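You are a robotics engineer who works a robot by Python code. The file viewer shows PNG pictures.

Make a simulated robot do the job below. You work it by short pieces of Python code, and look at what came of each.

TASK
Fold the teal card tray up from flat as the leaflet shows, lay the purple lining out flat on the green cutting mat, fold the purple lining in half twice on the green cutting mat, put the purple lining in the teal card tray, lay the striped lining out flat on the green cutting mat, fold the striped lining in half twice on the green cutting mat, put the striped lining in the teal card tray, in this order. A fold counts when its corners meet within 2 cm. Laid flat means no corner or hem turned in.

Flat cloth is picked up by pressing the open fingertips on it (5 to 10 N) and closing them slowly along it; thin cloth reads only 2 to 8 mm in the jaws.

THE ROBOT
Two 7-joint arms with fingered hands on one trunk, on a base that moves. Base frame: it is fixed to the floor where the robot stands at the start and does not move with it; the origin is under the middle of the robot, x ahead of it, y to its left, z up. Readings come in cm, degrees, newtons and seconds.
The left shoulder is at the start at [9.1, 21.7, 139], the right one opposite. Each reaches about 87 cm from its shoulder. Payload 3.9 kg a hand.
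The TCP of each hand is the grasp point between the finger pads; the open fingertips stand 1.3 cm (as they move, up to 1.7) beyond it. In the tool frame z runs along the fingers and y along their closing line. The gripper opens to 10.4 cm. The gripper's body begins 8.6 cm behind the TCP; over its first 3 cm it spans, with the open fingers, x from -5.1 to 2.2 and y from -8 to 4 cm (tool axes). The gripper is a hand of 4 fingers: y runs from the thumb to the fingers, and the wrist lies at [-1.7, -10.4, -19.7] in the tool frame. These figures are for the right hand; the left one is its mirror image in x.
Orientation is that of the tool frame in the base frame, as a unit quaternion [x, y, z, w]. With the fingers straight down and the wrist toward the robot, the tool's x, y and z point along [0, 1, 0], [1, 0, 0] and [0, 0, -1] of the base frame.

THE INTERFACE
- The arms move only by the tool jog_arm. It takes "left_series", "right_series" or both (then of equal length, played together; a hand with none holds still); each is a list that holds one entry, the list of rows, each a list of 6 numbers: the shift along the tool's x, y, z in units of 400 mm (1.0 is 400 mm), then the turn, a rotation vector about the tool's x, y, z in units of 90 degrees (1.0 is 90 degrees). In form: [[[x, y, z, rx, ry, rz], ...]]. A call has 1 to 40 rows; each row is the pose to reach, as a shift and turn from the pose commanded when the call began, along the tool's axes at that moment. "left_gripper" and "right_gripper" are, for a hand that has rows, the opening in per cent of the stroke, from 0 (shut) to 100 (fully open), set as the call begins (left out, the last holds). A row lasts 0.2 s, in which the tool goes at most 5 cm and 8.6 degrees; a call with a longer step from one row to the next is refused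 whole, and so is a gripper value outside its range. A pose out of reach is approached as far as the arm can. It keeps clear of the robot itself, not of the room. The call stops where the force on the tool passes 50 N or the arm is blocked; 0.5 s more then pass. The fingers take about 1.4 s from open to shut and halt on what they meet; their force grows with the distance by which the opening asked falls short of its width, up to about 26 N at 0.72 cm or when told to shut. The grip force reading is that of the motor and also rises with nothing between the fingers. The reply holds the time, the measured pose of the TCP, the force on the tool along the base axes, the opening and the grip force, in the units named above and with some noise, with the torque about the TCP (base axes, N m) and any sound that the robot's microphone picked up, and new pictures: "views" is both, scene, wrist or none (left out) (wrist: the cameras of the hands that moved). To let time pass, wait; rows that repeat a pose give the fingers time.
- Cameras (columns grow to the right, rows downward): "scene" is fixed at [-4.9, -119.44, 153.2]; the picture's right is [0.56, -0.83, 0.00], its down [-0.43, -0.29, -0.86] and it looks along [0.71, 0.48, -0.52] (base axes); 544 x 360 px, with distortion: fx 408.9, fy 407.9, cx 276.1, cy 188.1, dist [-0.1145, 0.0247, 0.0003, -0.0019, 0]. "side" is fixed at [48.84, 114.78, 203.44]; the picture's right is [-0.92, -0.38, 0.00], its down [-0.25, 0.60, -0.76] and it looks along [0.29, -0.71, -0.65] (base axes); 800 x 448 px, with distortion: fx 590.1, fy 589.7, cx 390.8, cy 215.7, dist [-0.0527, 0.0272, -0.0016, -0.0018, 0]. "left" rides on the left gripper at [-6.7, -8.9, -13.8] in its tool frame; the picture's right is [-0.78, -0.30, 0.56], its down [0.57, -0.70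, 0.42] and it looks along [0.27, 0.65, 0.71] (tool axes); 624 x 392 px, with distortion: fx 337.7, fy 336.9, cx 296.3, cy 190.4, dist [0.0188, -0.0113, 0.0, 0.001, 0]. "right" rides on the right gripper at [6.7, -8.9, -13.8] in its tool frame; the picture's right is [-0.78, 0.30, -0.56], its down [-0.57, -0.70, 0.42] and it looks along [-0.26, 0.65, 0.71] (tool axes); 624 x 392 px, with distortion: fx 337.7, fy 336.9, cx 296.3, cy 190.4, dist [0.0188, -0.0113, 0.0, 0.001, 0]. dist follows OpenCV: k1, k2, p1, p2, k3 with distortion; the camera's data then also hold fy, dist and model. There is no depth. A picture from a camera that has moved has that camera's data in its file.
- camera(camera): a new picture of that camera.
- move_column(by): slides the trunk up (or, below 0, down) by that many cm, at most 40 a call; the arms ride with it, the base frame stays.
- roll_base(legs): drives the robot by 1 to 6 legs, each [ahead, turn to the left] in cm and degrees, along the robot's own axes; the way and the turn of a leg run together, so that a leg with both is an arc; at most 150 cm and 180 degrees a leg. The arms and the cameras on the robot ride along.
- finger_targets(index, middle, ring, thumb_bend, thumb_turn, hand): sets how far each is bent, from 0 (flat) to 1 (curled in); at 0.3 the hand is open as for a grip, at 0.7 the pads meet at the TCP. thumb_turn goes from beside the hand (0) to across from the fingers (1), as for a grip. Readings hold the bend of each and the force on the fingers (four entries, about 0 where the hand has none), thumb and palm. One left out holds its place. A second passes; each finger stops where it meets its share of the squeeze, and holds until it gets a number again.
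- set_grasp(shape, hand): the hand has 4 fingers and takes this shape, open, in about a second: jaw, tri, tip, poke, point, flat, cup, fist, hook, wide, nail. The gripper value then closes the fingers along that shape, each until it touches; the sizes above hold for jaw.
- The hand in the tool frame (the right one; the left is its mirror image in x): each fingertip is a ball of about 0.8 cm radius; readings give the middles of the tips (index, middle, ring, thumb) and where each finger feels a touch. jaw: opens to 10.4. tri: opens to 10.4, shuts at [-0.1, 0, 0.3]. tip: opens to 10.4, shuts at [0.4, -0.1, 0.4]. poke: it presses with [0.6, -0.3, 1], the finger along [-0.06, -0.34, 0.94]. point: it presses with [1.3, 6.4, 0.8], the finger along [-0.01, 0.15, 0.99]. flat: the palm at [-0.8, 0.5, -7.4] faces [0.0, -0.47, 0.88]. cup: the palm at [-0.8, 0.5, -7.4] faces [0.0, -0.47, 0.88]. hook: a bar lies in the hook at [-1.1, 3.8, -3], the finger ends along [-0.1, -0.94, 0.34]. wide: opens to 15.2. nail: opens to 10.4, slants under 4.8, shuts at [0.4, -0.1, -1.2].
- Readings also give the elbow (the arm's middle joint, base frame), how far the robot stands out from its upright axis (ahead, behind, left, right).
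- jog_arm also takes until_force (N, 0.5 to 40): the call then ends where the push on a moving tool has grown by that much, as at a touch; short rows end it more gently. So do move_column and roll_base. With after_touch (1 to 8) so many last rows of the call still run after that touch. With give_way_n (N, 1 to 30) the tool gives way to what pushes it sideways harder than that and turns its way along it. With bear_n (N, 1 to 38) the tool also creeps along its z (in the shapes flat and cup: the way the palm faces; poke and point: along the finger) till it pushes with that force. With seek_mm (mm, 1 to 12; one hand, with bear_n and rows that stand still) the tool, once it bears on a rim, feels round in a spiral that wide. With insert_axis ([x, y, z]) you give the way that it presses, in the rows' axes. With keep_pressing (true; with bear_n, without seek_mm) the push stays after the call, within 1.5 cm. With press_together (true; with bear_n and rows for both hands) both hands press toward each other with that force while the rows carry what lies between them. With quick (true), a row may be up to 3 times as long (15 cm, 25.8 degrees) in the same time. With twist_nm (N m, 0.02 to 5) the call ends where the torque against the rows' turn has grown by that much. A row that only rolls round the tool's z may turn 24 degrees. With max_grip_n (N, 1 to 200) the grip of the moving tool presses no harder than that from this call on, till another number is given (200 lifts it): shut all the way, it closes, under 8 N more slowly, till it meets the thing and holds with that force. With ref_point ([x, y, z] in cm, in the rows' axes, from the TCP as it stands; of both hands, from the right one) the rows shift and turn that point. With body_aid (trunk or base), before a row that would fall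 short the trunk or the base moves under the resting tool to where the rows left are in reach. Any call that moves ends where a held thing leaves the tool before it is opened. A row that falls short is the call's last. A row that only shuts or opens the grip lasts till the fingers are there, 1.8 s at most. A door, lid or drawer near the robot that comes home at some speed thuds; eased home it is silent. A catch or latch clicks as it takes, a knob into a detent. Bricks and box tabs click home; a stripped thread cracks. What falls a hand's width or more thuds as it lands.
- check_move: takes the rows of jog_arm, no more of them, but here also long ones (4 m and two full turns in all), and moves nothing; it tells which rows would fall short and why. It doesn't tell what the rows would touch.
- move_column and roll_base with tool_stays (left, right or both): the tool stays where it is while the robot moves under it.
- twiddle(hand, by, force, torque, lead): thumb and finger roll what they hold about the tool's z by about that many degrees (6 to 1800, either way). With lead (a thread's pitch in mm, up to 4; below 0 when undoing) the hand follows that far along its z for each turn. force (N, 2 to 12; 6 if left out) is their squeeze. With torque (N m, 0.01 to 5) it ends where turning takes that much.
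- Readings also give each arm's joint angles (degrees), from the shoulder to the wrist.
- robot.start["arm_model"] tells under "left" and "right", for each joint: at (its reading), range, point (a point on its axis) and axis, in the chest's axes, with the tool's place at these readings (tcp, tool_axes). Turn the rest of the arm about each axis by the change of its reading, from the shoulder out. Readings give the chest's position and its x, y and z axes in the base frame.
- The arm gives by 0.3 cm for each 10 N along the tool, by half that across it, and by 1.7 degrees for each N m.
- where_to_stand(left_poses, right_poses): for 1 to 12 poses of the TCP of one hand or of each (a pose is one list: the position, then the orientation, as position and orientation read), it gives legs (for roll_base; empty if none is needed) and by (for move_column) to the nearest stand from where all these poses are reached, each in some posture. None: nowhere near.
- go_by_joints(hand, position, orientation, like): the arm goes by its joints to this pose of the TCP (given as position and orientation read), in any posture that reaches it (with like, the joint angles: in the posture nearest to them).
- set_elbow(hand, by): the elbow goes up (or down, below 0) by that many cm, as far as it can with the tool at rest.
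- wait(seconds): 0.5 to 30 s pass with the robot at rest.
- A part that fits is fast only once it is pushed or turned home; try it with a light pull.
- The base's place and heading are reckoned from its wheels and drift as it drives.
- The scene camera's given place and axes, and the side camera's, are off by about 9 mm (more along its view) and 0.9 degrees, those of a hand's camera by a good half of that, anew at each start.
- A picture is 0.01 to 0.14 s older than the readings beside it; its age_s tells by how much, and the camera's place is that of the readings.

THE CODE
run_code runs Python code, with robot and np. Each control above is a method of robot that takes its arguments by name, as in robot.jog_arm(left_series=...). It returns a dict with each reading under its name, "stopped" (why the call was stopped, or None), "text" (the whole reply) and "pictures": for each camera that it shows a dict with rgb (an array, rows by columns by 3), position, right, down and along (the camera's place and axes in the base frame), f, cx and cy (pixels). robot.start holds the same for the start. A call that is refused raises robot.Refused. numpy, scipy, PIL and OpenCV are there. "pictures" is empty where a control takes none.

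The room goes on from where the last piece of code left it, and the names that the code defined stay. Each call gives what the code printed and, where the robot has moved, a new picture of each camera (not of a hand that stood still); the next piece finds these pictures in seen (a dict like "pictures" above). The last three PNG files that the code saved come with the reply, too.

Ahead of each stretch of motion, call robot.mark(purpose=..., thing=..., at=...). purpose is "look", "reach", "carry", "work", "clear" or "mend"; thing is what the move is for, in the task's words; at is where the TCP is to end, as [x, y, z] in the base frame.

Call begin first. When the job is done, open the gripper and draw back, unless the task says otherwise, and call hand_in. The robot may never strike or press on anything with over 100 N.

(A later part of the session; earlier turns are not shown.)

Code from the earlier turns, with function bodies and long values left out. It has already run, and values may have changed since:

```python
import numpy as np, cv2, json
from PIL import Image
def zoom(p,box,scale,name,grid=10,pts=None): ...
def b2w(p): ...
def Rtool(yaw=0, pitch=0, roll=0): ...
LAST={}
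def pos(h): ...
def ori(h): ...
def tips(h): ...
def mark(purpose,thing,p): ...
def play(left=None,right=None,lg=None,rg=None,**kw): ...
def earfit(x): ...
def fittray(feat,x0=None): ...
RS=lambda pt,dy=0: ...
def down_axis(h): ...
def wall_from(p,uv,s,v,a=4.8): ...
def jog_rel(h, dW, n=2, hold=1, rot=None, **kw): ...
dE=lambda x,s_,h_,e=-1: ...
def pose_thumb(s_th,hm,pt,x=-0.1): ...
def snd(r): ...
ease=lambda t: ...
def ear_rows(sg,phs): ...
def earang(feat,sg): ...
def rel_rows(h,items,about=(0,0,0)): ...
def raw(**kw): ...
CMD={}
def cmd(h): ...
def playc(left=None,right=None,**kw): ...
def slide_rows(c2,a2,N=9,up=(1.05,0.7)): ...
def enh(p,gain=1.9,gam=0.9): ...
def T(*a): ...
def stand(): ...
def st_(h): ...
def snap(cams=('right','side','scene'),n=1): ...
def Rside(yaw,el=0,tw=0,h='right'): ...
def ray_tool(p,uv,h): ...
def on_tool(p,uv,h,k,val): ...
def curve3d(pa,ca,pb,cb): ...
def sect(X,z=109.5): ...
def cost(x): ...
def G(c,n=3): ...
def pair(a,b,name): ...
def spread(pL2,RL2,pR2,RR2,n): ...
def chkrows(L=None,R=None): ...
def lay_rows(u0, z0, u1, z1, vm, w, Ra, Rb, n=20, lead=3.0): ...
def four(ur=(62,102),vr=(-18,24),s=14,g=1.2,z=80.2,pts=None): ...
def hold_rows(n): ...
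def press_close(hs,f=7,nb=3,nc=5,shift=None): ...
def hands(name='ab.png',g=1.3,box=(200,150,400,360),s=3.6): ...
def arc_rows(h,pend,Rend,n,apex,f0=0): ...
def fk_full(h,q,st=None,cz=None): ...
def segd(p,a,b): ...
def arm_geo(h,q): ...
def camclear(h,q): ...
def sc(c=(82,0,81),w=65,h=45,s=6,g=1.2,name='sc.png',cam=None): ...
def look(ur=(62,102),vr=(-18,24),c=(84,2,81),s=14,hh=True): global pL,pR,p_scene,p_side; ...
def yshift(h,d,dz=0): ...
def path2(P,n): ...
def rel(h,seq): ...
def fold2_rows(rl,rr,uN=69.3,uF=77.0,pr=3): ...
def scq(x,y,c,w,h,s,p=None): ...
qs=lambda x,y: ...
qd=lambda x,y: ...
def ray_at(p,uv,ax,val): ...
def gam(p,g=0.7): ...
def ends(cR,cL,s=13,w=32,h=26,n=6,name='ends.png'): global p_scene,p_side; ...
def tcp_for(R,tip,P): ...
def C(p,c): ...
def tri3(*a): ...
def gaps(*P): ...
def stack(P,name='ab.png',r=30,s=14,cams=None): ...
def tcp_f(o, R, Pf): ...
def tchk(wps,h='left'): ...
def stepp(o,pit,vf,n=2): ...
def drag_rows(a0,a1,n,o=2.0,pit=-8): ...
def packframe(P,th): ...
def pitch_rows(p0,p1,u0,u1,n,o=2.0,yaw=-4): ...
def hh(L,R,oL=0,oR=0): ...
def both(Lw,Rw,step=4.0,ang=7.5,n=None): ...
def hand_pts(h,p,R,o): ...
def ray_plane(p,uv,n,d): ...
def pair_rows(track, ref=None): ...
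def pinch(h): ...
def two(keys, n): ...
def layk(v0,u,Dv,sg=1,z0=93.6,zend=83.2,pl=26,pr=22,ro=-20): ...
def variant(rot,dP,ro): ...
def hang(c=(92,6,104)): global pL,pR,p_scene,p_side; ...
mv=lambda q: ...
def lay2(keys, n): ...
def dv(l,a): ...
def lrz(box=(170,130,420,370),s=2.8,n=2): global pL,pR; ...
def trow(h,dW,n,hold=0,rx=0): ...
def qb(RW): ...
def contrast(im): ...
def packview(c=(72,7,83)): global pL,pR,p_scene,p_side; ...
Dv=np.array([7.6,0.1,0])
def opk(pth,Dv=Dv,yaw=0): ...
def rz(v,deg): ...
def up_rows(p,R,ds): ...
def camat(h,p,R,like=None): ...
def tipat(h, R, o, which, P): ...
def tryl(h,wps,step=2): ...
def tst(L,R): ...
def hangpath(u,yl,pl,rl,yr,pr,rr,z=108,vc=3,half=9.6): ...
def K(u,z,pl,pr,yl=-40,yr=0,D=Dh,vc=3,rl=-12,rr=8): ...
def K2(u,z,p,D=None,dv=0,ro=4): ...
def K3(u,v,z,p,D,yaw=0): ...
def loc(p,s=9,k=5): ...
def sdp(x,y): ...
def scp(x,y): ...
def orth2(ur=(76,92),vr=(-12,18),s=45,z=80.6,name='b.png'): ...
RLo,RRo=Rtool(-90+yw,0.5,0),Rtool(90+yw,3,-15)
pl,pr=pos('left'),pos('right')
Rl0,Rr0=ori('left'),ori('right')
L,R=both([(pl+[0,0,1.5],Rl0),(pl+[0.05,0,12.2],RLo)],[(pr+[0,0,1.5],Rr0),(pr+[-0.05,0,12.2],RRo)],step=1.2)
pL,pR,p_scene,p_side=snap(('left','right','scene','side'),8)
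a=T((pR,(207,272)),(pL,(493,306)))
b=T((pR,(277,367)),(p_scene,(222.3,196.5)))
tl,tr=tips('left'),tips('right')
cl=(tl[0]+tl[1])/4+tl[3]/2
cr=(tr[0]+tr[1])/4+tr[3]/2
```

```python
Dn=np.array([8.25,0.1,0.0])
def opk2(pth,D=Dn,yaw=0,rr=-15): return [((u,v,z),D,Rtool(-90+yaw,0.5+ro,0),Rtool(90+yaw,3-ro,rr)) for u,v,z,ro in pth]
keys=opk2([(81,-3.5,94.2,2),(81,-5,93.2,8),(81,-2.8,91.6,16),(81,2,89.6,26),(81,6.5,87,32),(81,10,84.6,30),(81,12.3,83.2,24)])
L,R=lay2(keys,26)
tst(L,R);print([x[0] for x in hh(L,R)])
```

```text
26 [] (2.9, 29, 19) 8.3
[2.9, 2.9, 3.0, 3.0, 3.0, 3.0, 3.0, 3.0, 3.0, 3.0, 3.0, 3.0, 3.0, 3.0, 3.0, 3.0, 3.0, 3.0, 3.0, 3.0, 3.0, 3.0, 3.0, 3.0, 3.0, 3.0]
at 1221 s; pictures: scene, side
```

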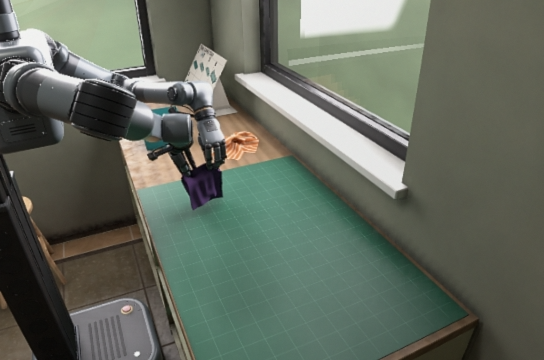

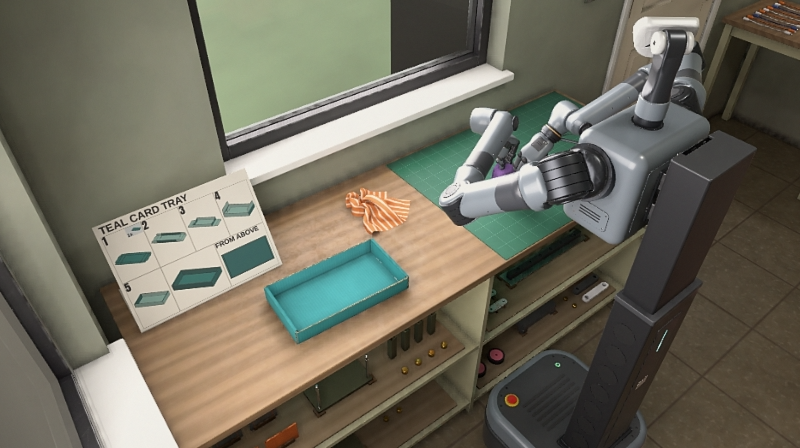

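```python
mark('work','purple lining',(81,12.3,83.2))
Lfull,Rfull=L,R
k=[i for i,(p,_) in enumerate(L) if p[2]<86.9][0]
play(L[:k],R[:k])
for h in ('left','right'): st_(h)
def pv(c,w=34,h=30,s=15):
    global pL,pR,p_scene,p_side
    pL,pR,p_scene,p_side=snap(('left','right','scene','side'),8)
    sc(c,w=w,h=h,s=s,g=1.7)
    Image.fromarray(np.hstack([gam(enh(pL,1.2),.7)['rgb'],gam(enh(pR,1.4),.65)['rgb']])).resize((1872,588)).save('lr.png')
pv((81,2,84))
```

```text
> stops so far: 2, the hardest at 80 N
left 1224.6 None p [85.27  6.08 87.37] F [-2.  -1.6 -0.5] open 0.02 grip 25.9 ff [0.1, 0.0, 0.0, 0.1, 0.1, 0.1] bend [0.7, 0.71, 0.72, 0.69, 1.0]
right 1224.6 None p [76.93  5.81 87.62] F [ 2.9  0.4 -0.9] open 0.01 grip 25.6 ff [0.0, 0.2, 0.0, 0.1, 0.0, 0.1] bend [0.7, 0.7, 0.72, 0.7, 1.0]
at 1225 s; pictures: scene, right, left, side, sc.png, lr.png
```

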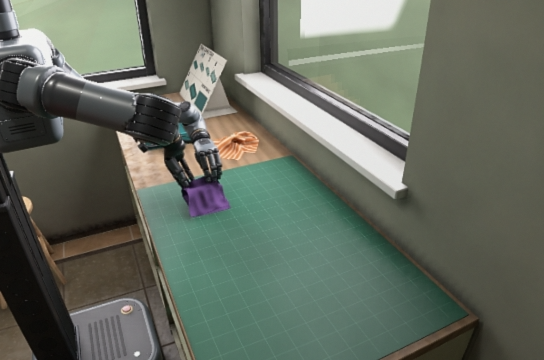

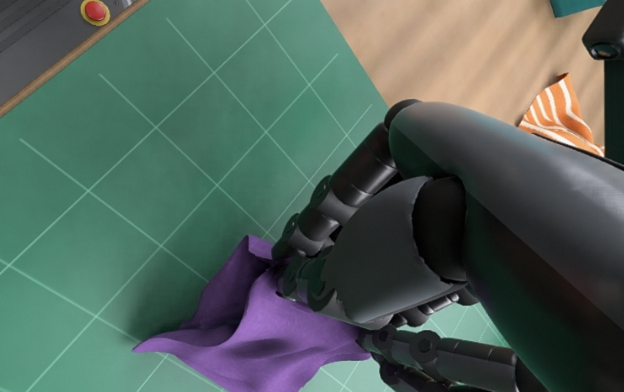

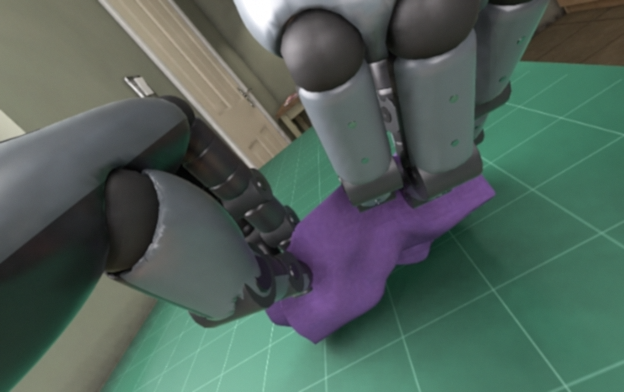

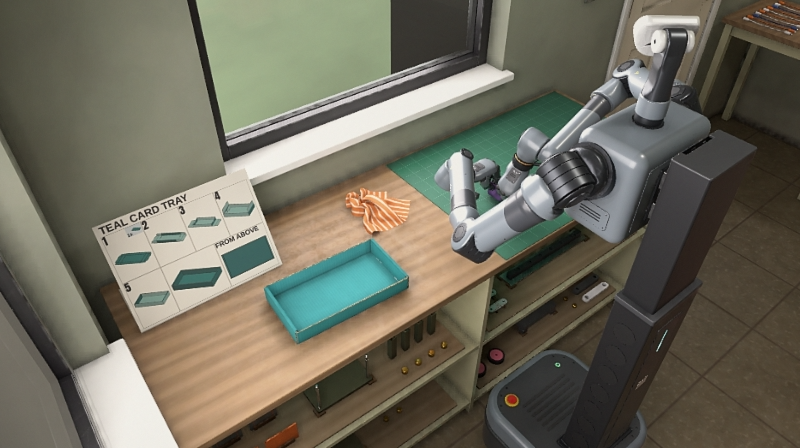

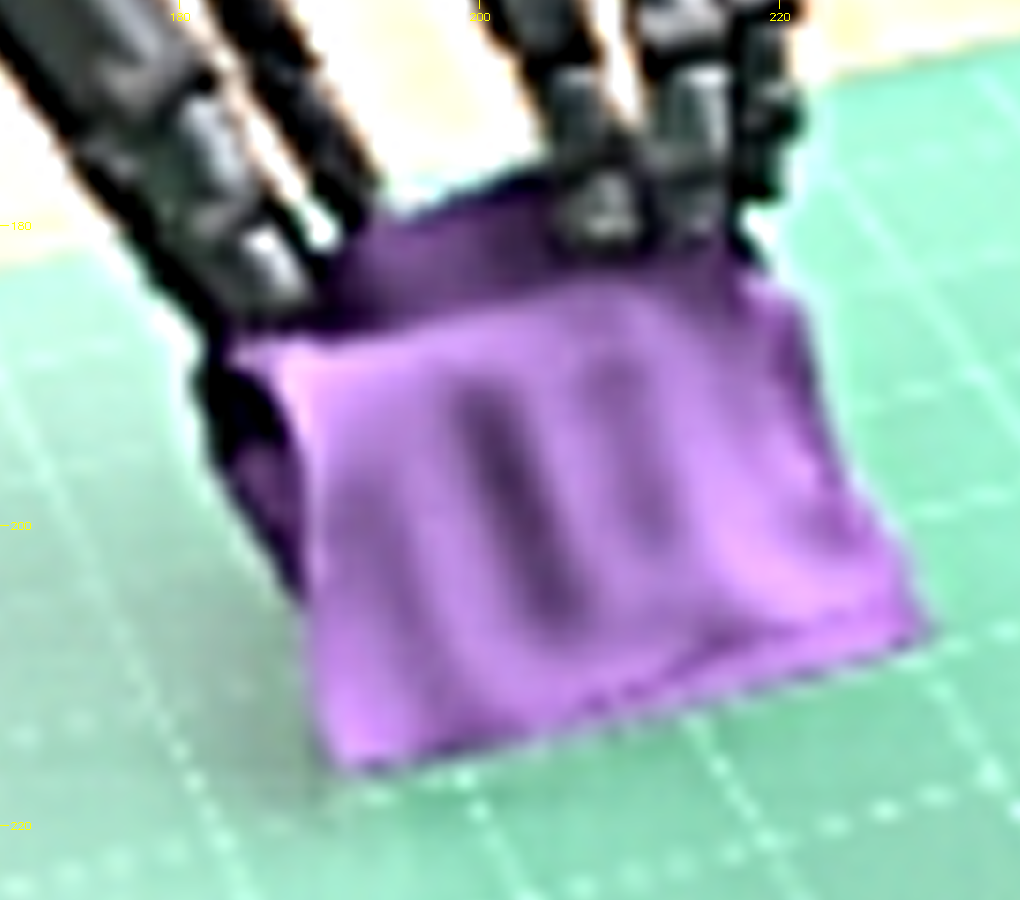

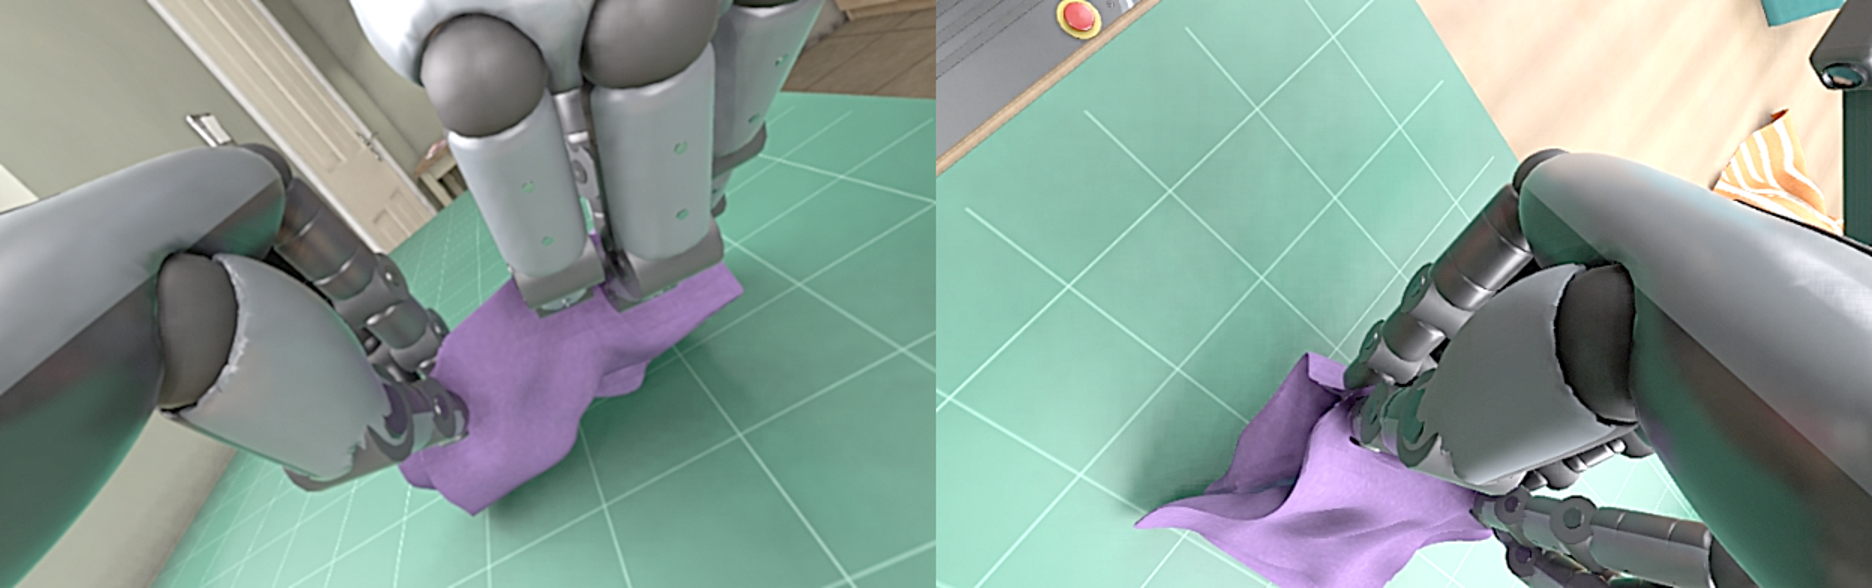

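```python
for uv in [(316,342),(272,320),(385,290),(398,263),(425,258),(495,194)]:
    print(uv,[ray_at(pL,uv,2,z).tolist() for z in (80.3,81.5,83)])
print(ray_at(p_scene,(190.8,216.3),2,80.4),ray_at(p_scene,(230,207),2,80.4),ray_at(pR,(133,350),2,80.6),ray_at(pR,(180,328),2,80.6))
zoom(gam(enh(pL,1.3),.7),(250,160,520,370),5,'b.png',20)
zoom(gam(enh(pR,1.5),.6),(110,220,390,392),5,'a.png',20)
```

```text
(316, 342) [[88.7, 3.9, 80.3], [87.8, 5.3, 81.5], [86.7, 7.1, 83.0]]
(272, 320) [[93.2, -0.9, 80.3], [91.9, 0.9, 81.5], [90.3, 3.3, 83.0]]
(385, 290) [[83.2, 3.0, 80.3], [82.8, 4.5, 81.5], [82.2, 6.4, 83.0]]
(398, 263) [[81.8, 1.3, 80.3], [81.5, 3.0, 81.5], [81.1, 5.1, 83.0]]
(425, 258) [[80.1, 2.3, 80.3], [79.9, 3.9, 81.5], [79.7, 5.8, 83.0]]
(495, 194) [[74.4, 0.4, 80.3], [74.7, 2.1, 81.5], [75.1, 4.3, 83.0]]
[75.6 -2.7 80.4] [88.2 -3.2 80.4] [76.3 -3.8 80.6] [77.8 -1.5 80.6]
at 1225 s; pictures: b.png, a.png
```

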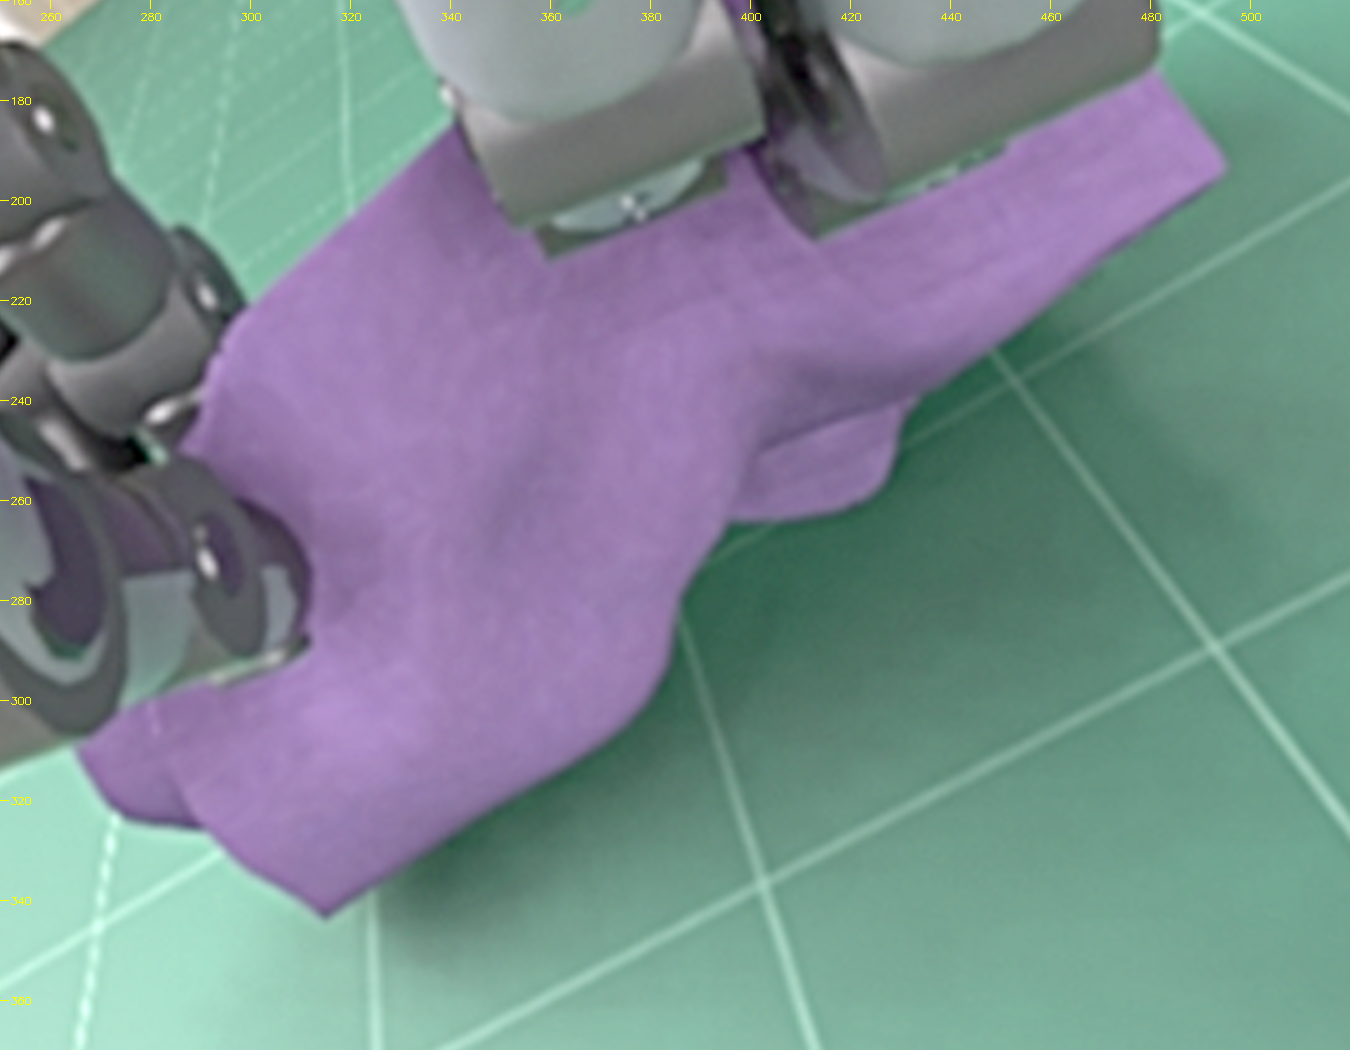

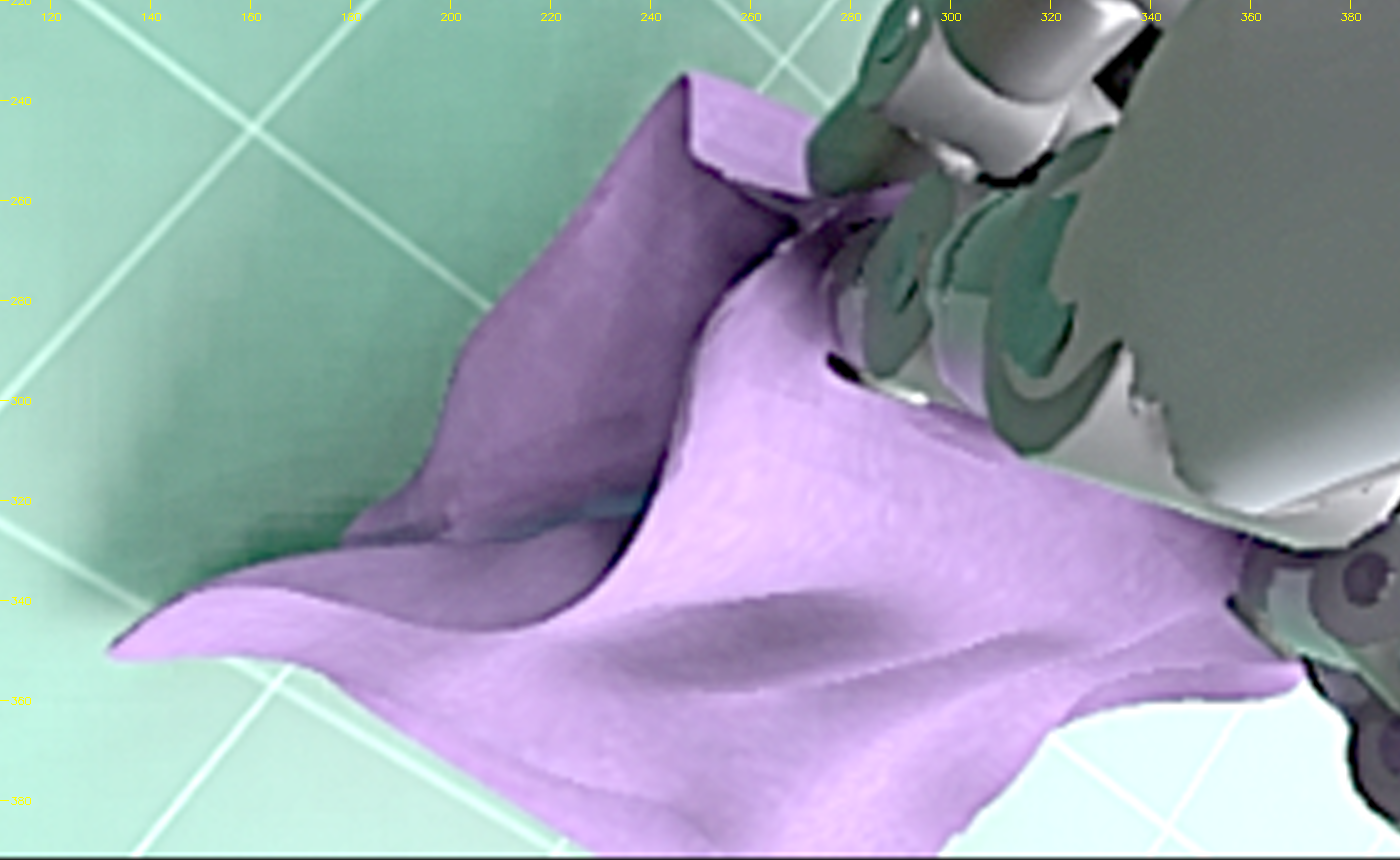

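```python
Dn=np.array([8.2,0.1,0.0])
keys=opk2([(81,9.2,86.2,42),(81,12.5,84.8,50)],Dn)
L,R=lay2(keys,10)
tst(L,R)
assert chkrows(L,R);play(L,R)
for h in ('left','right'): st_(h);print(LAST[h+'_joint angles'],np.round(b2w(LAST[h+'_elbow']),1))
pv((81,7,83))
```

```text
10 [] (3.0, 29, 19) 8.4
  > stops so far: 2, the hardest at 80 N
left 1227.2 None p [85.12 12.2  85.04] F [-1.4 -1.5  0. ] open 0.02 grip 26.2 ff [0.0, 0.0, 0.0, 0.1, 0.0, 0.0] bend [0.7, 0.71, 0.72, 0.69, 1.0]
[21.7, 21.2, -23.1, 67.9, 118.4, -71.5, -98.0] [ 55.5  43.  103.2]
right 1227.2 None p [76.93 12.38 84.68] F [ 1.4  0.1 -0.1] open 0.01 grip 26.3 ff [0.0, 0.0, 0.0, 0.1, 0.0, 0.0] bend [0.7, 0.7, 0.72, 0.7, 1.0]
[70.2, 23.2, -99.4, 103.0, 54.6, -78.0, 3.5] [ 70.5 -13.  119. ]
at 1227 s; pictures: scene, right, left, side, sc.png, lr.png
```

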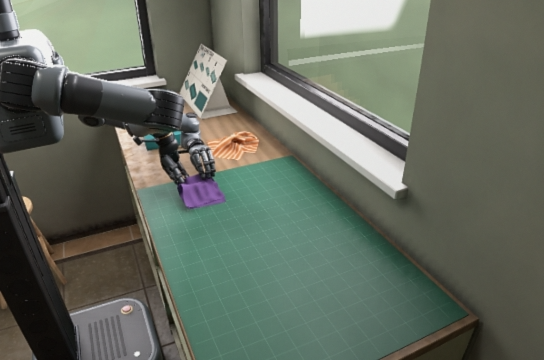

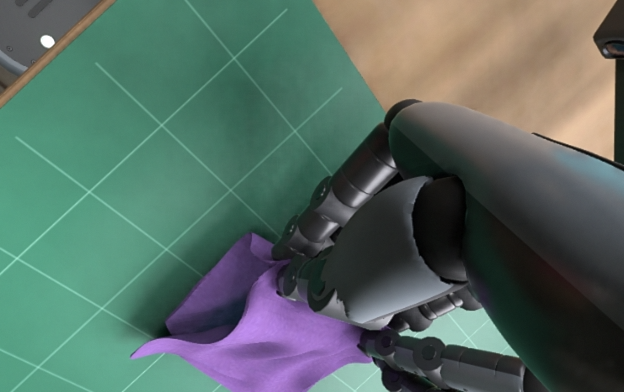

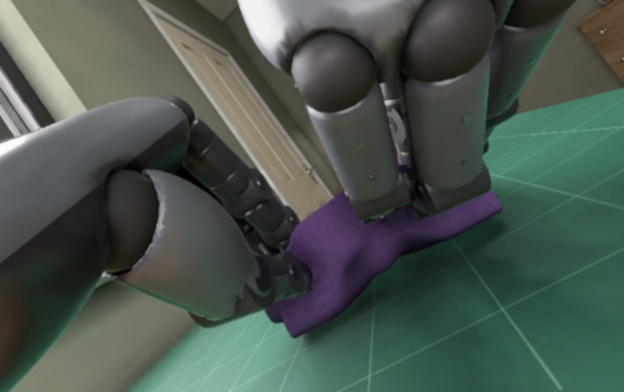

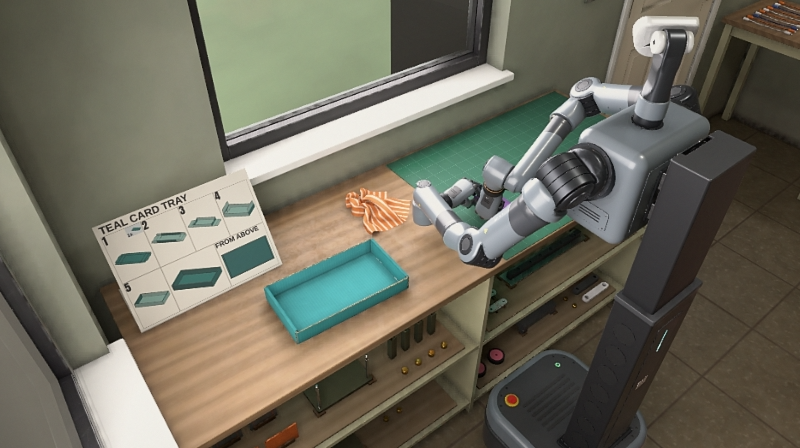

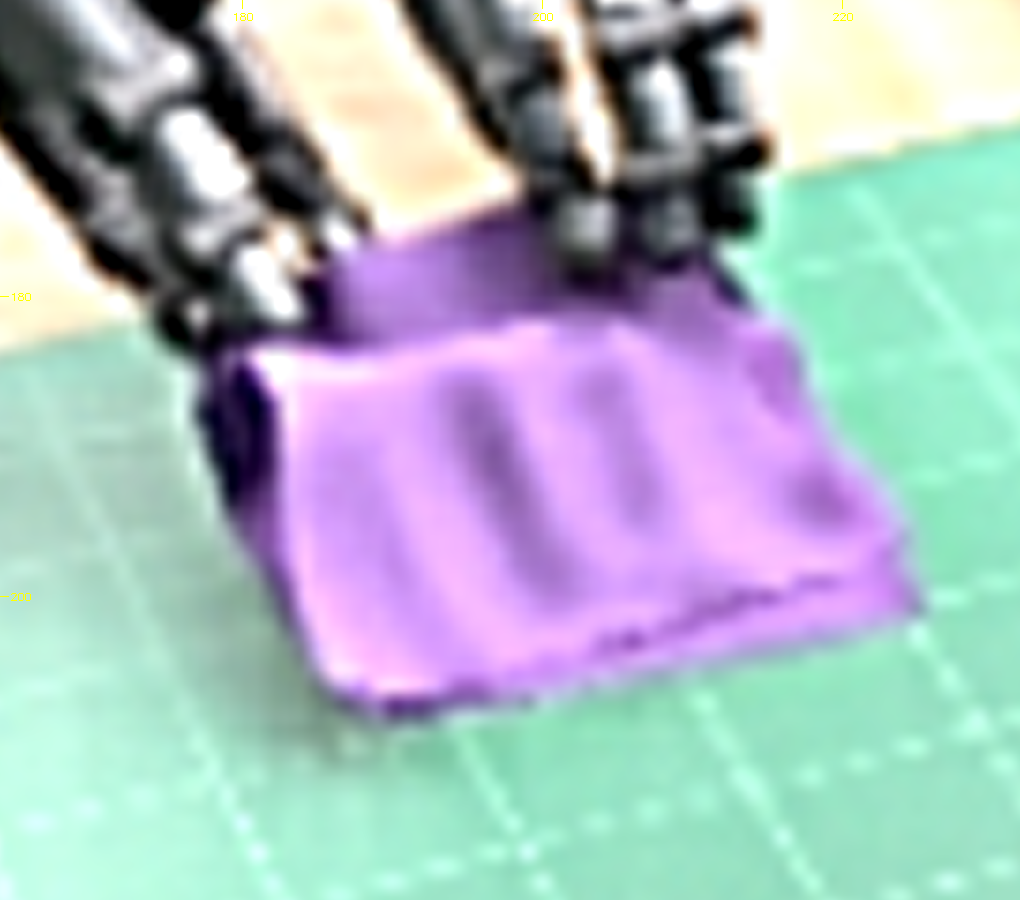

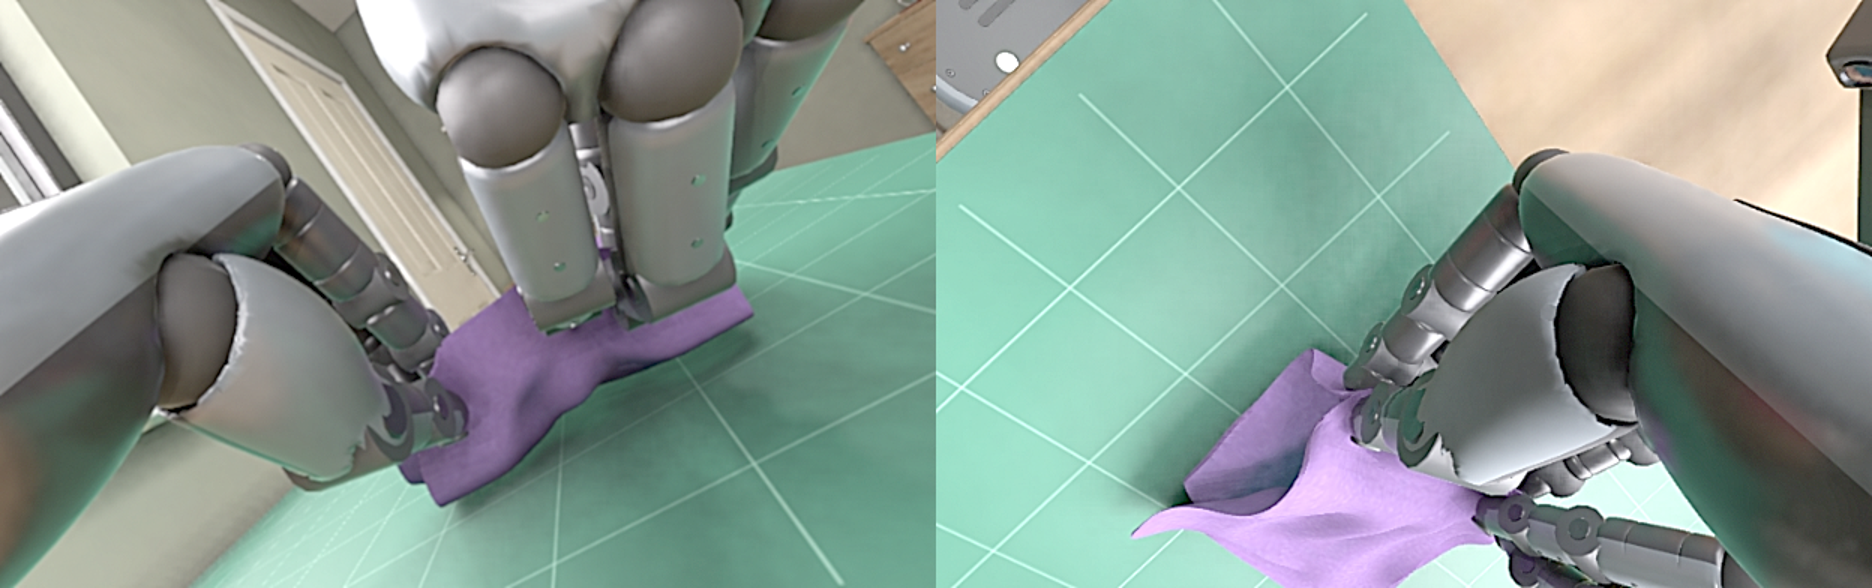

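```python
print('lower near',[ray_at(pR,(166,322),2,z).tolist() for z in (80.4,81,81.5)])
print('top near',T((pR,(131,358)),(p_scene,(189.5,208))),[ray_at(pR,(131,358),2,z).tolist() for z in (80.4,81,81.5)])
print('top far',ray_at(p_scene,(225.3,200.8),2,80.4),ray_at(p_scene,(222.5,198.3),2,81))
print('kinks',T((pR,(251,233)),(pL,(501,210))),[ray_at(pL,(294,336),2,z).tolist() for z in (80.5,81.5,82.5)])
zoom(gam(enh(pR,1.5),.6),(110,220,390,392),5,'a.png',20)
four((68,94),(-8,24),22,z=80.4)
```

```text
lower near [[76.9, 3.0, 80.4], [76.6, 3.3, 81.0], [76.4, 3.7, 81.5]]
top near (array([76.4,  0.6, 81.4]), array([[-2.5, -2.1],
       [ 0.5, -0.4]])) [[77.1, -0.3, 80.4], [76.8, 0.2, 81.0], [76.5, 0.6, 81.5]]
top far [88.1  0.8 80.4] [87.5  1.8 81. ]
kinks (array([75.8, 11. , 81.1]), array([[-1.7, -3.5],
       [-5.8,  0.1]])) [[88.6, 10.2, 80.5], [86.9, 13.2, 81.5], [85.2, 16.1, 82.5]]
at 1227 s; pictures: a.png, four.png
```

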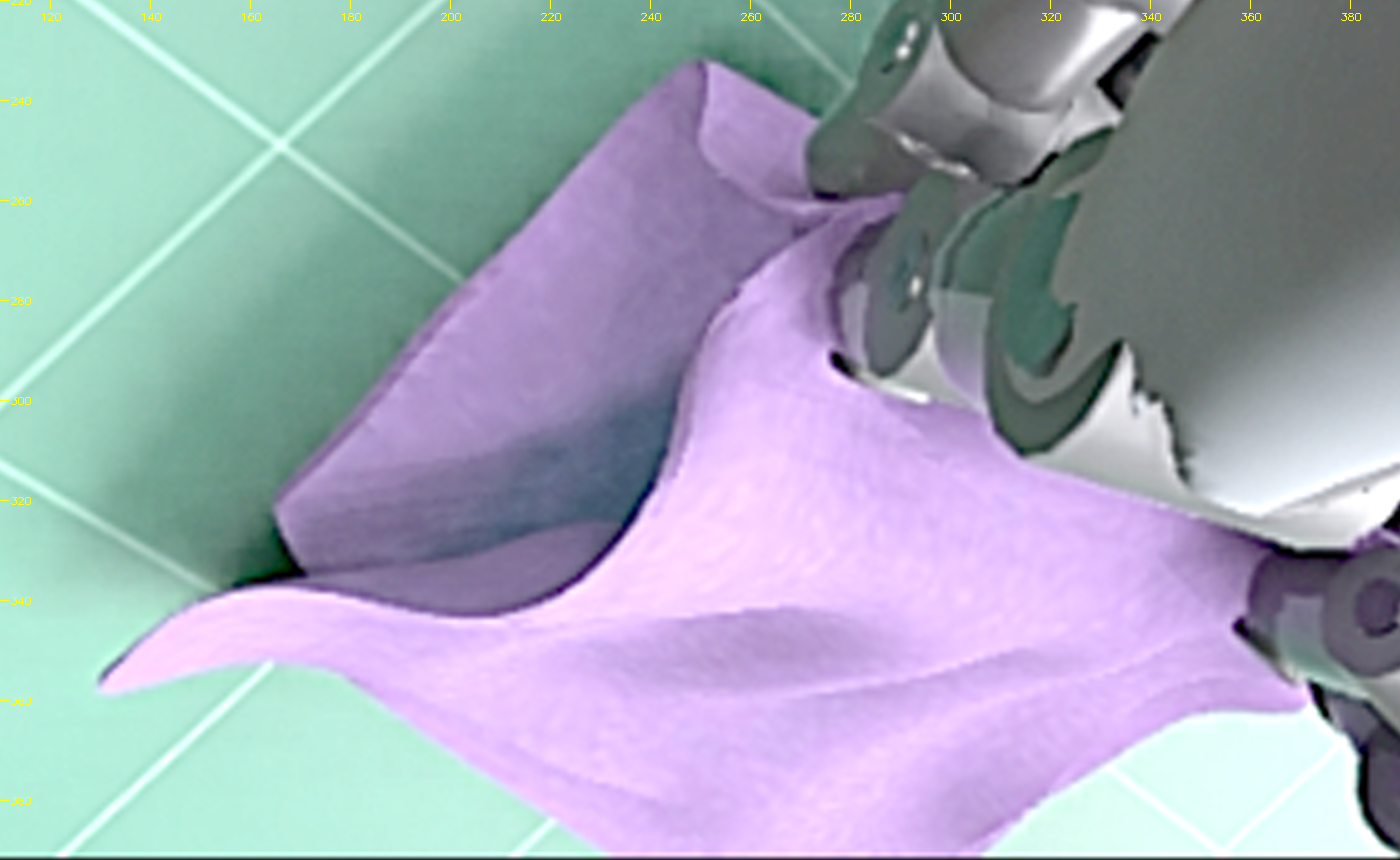

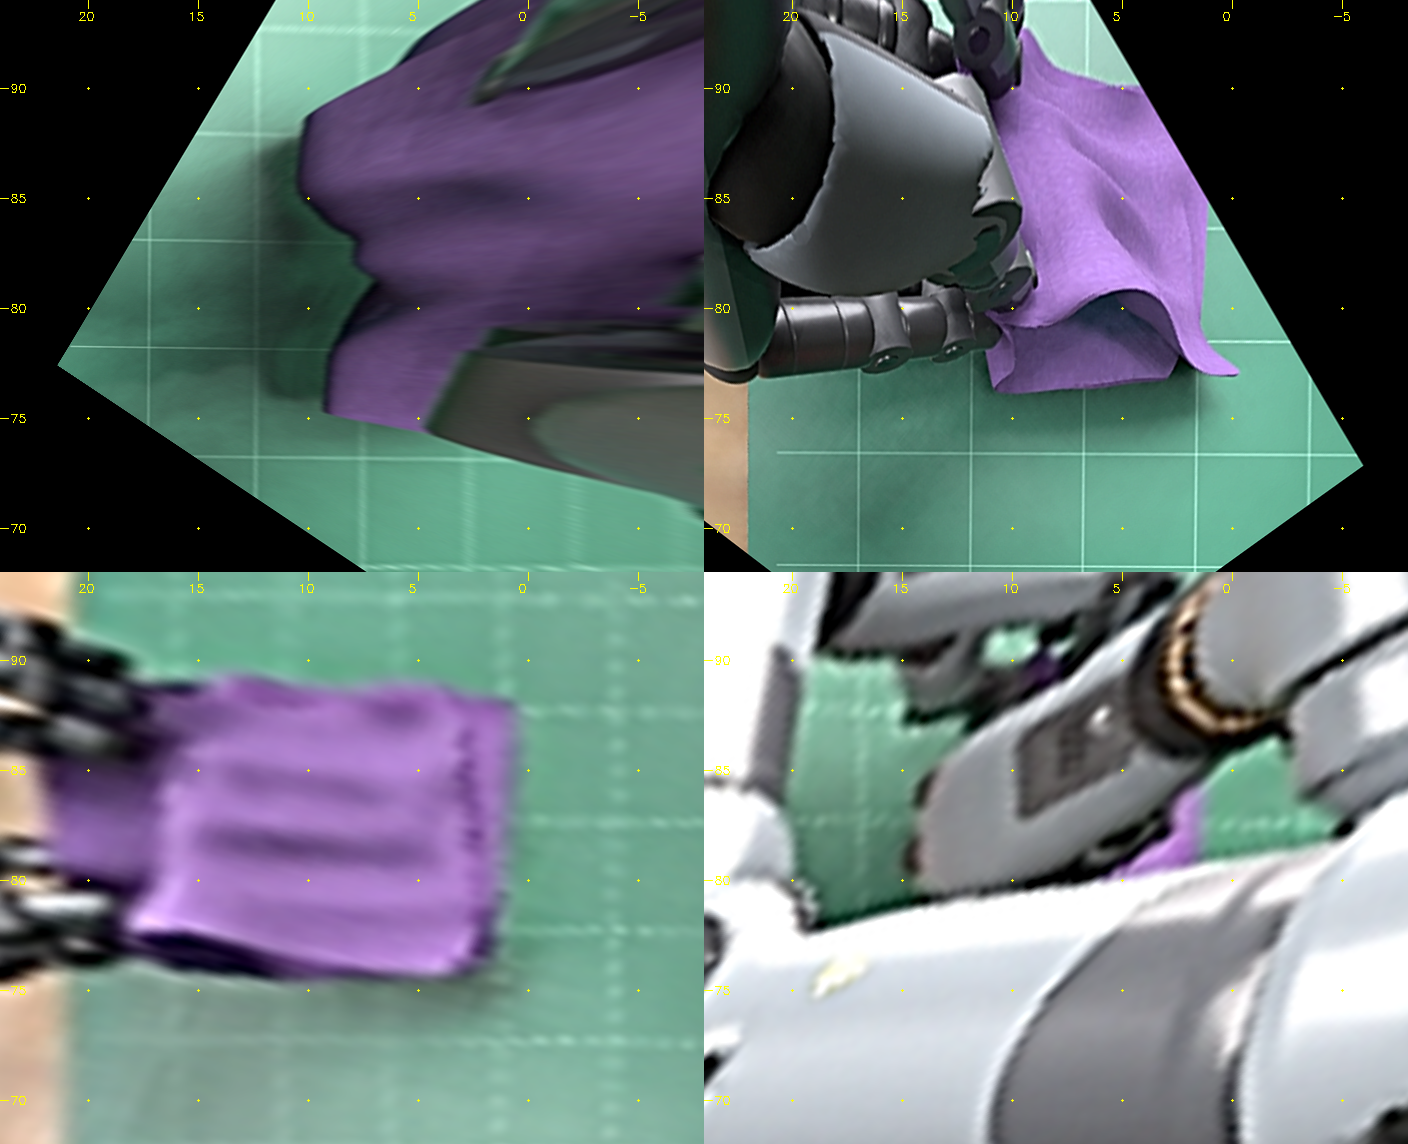

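```python
keys=opk2([(81,12.55,84.1,50),(81,13.3,83.3,49),(81,14.2,82.7,47),(81,14.7,82.55,45)],Dn)
L,R=lay2(keys,8)
assert chkrows(L,R);mark('work','purple lining',(81,14.7,82.55));play(L,R,until_force=12)
for h in ('left','right'): st_(h)
pv((81,8,82))
zoom(gam(enh(pR,1.5),.6),(110,220,390,392),5,'a.png',20)
```

```text
> stops so far: 2, the hardest at 80 N
left 1229.2 None p [84.98 14.84 82.31] F [-1.2 -1.6  0.5] open 0.02 grip 26.0 ff [0.0, 0.1, 0.0, 0.0, 0.0, 0.0] bend [0.7, 0.71, 0.72, 0.69, 1.0]
right 1229.2 None p [76.97 14.57 82.73] F [ 1.8  1.1 -0.3] open 0.01 grip 26.3 ff [0.1, 0.0, 0.0, 0.0, 0.1, 0.0] bend [0.7, 0.7, 0.72, 0.7, 1.0]
at 1229 s; pictures: scene, right, left, side, sc.png, lr.png, a.png
```

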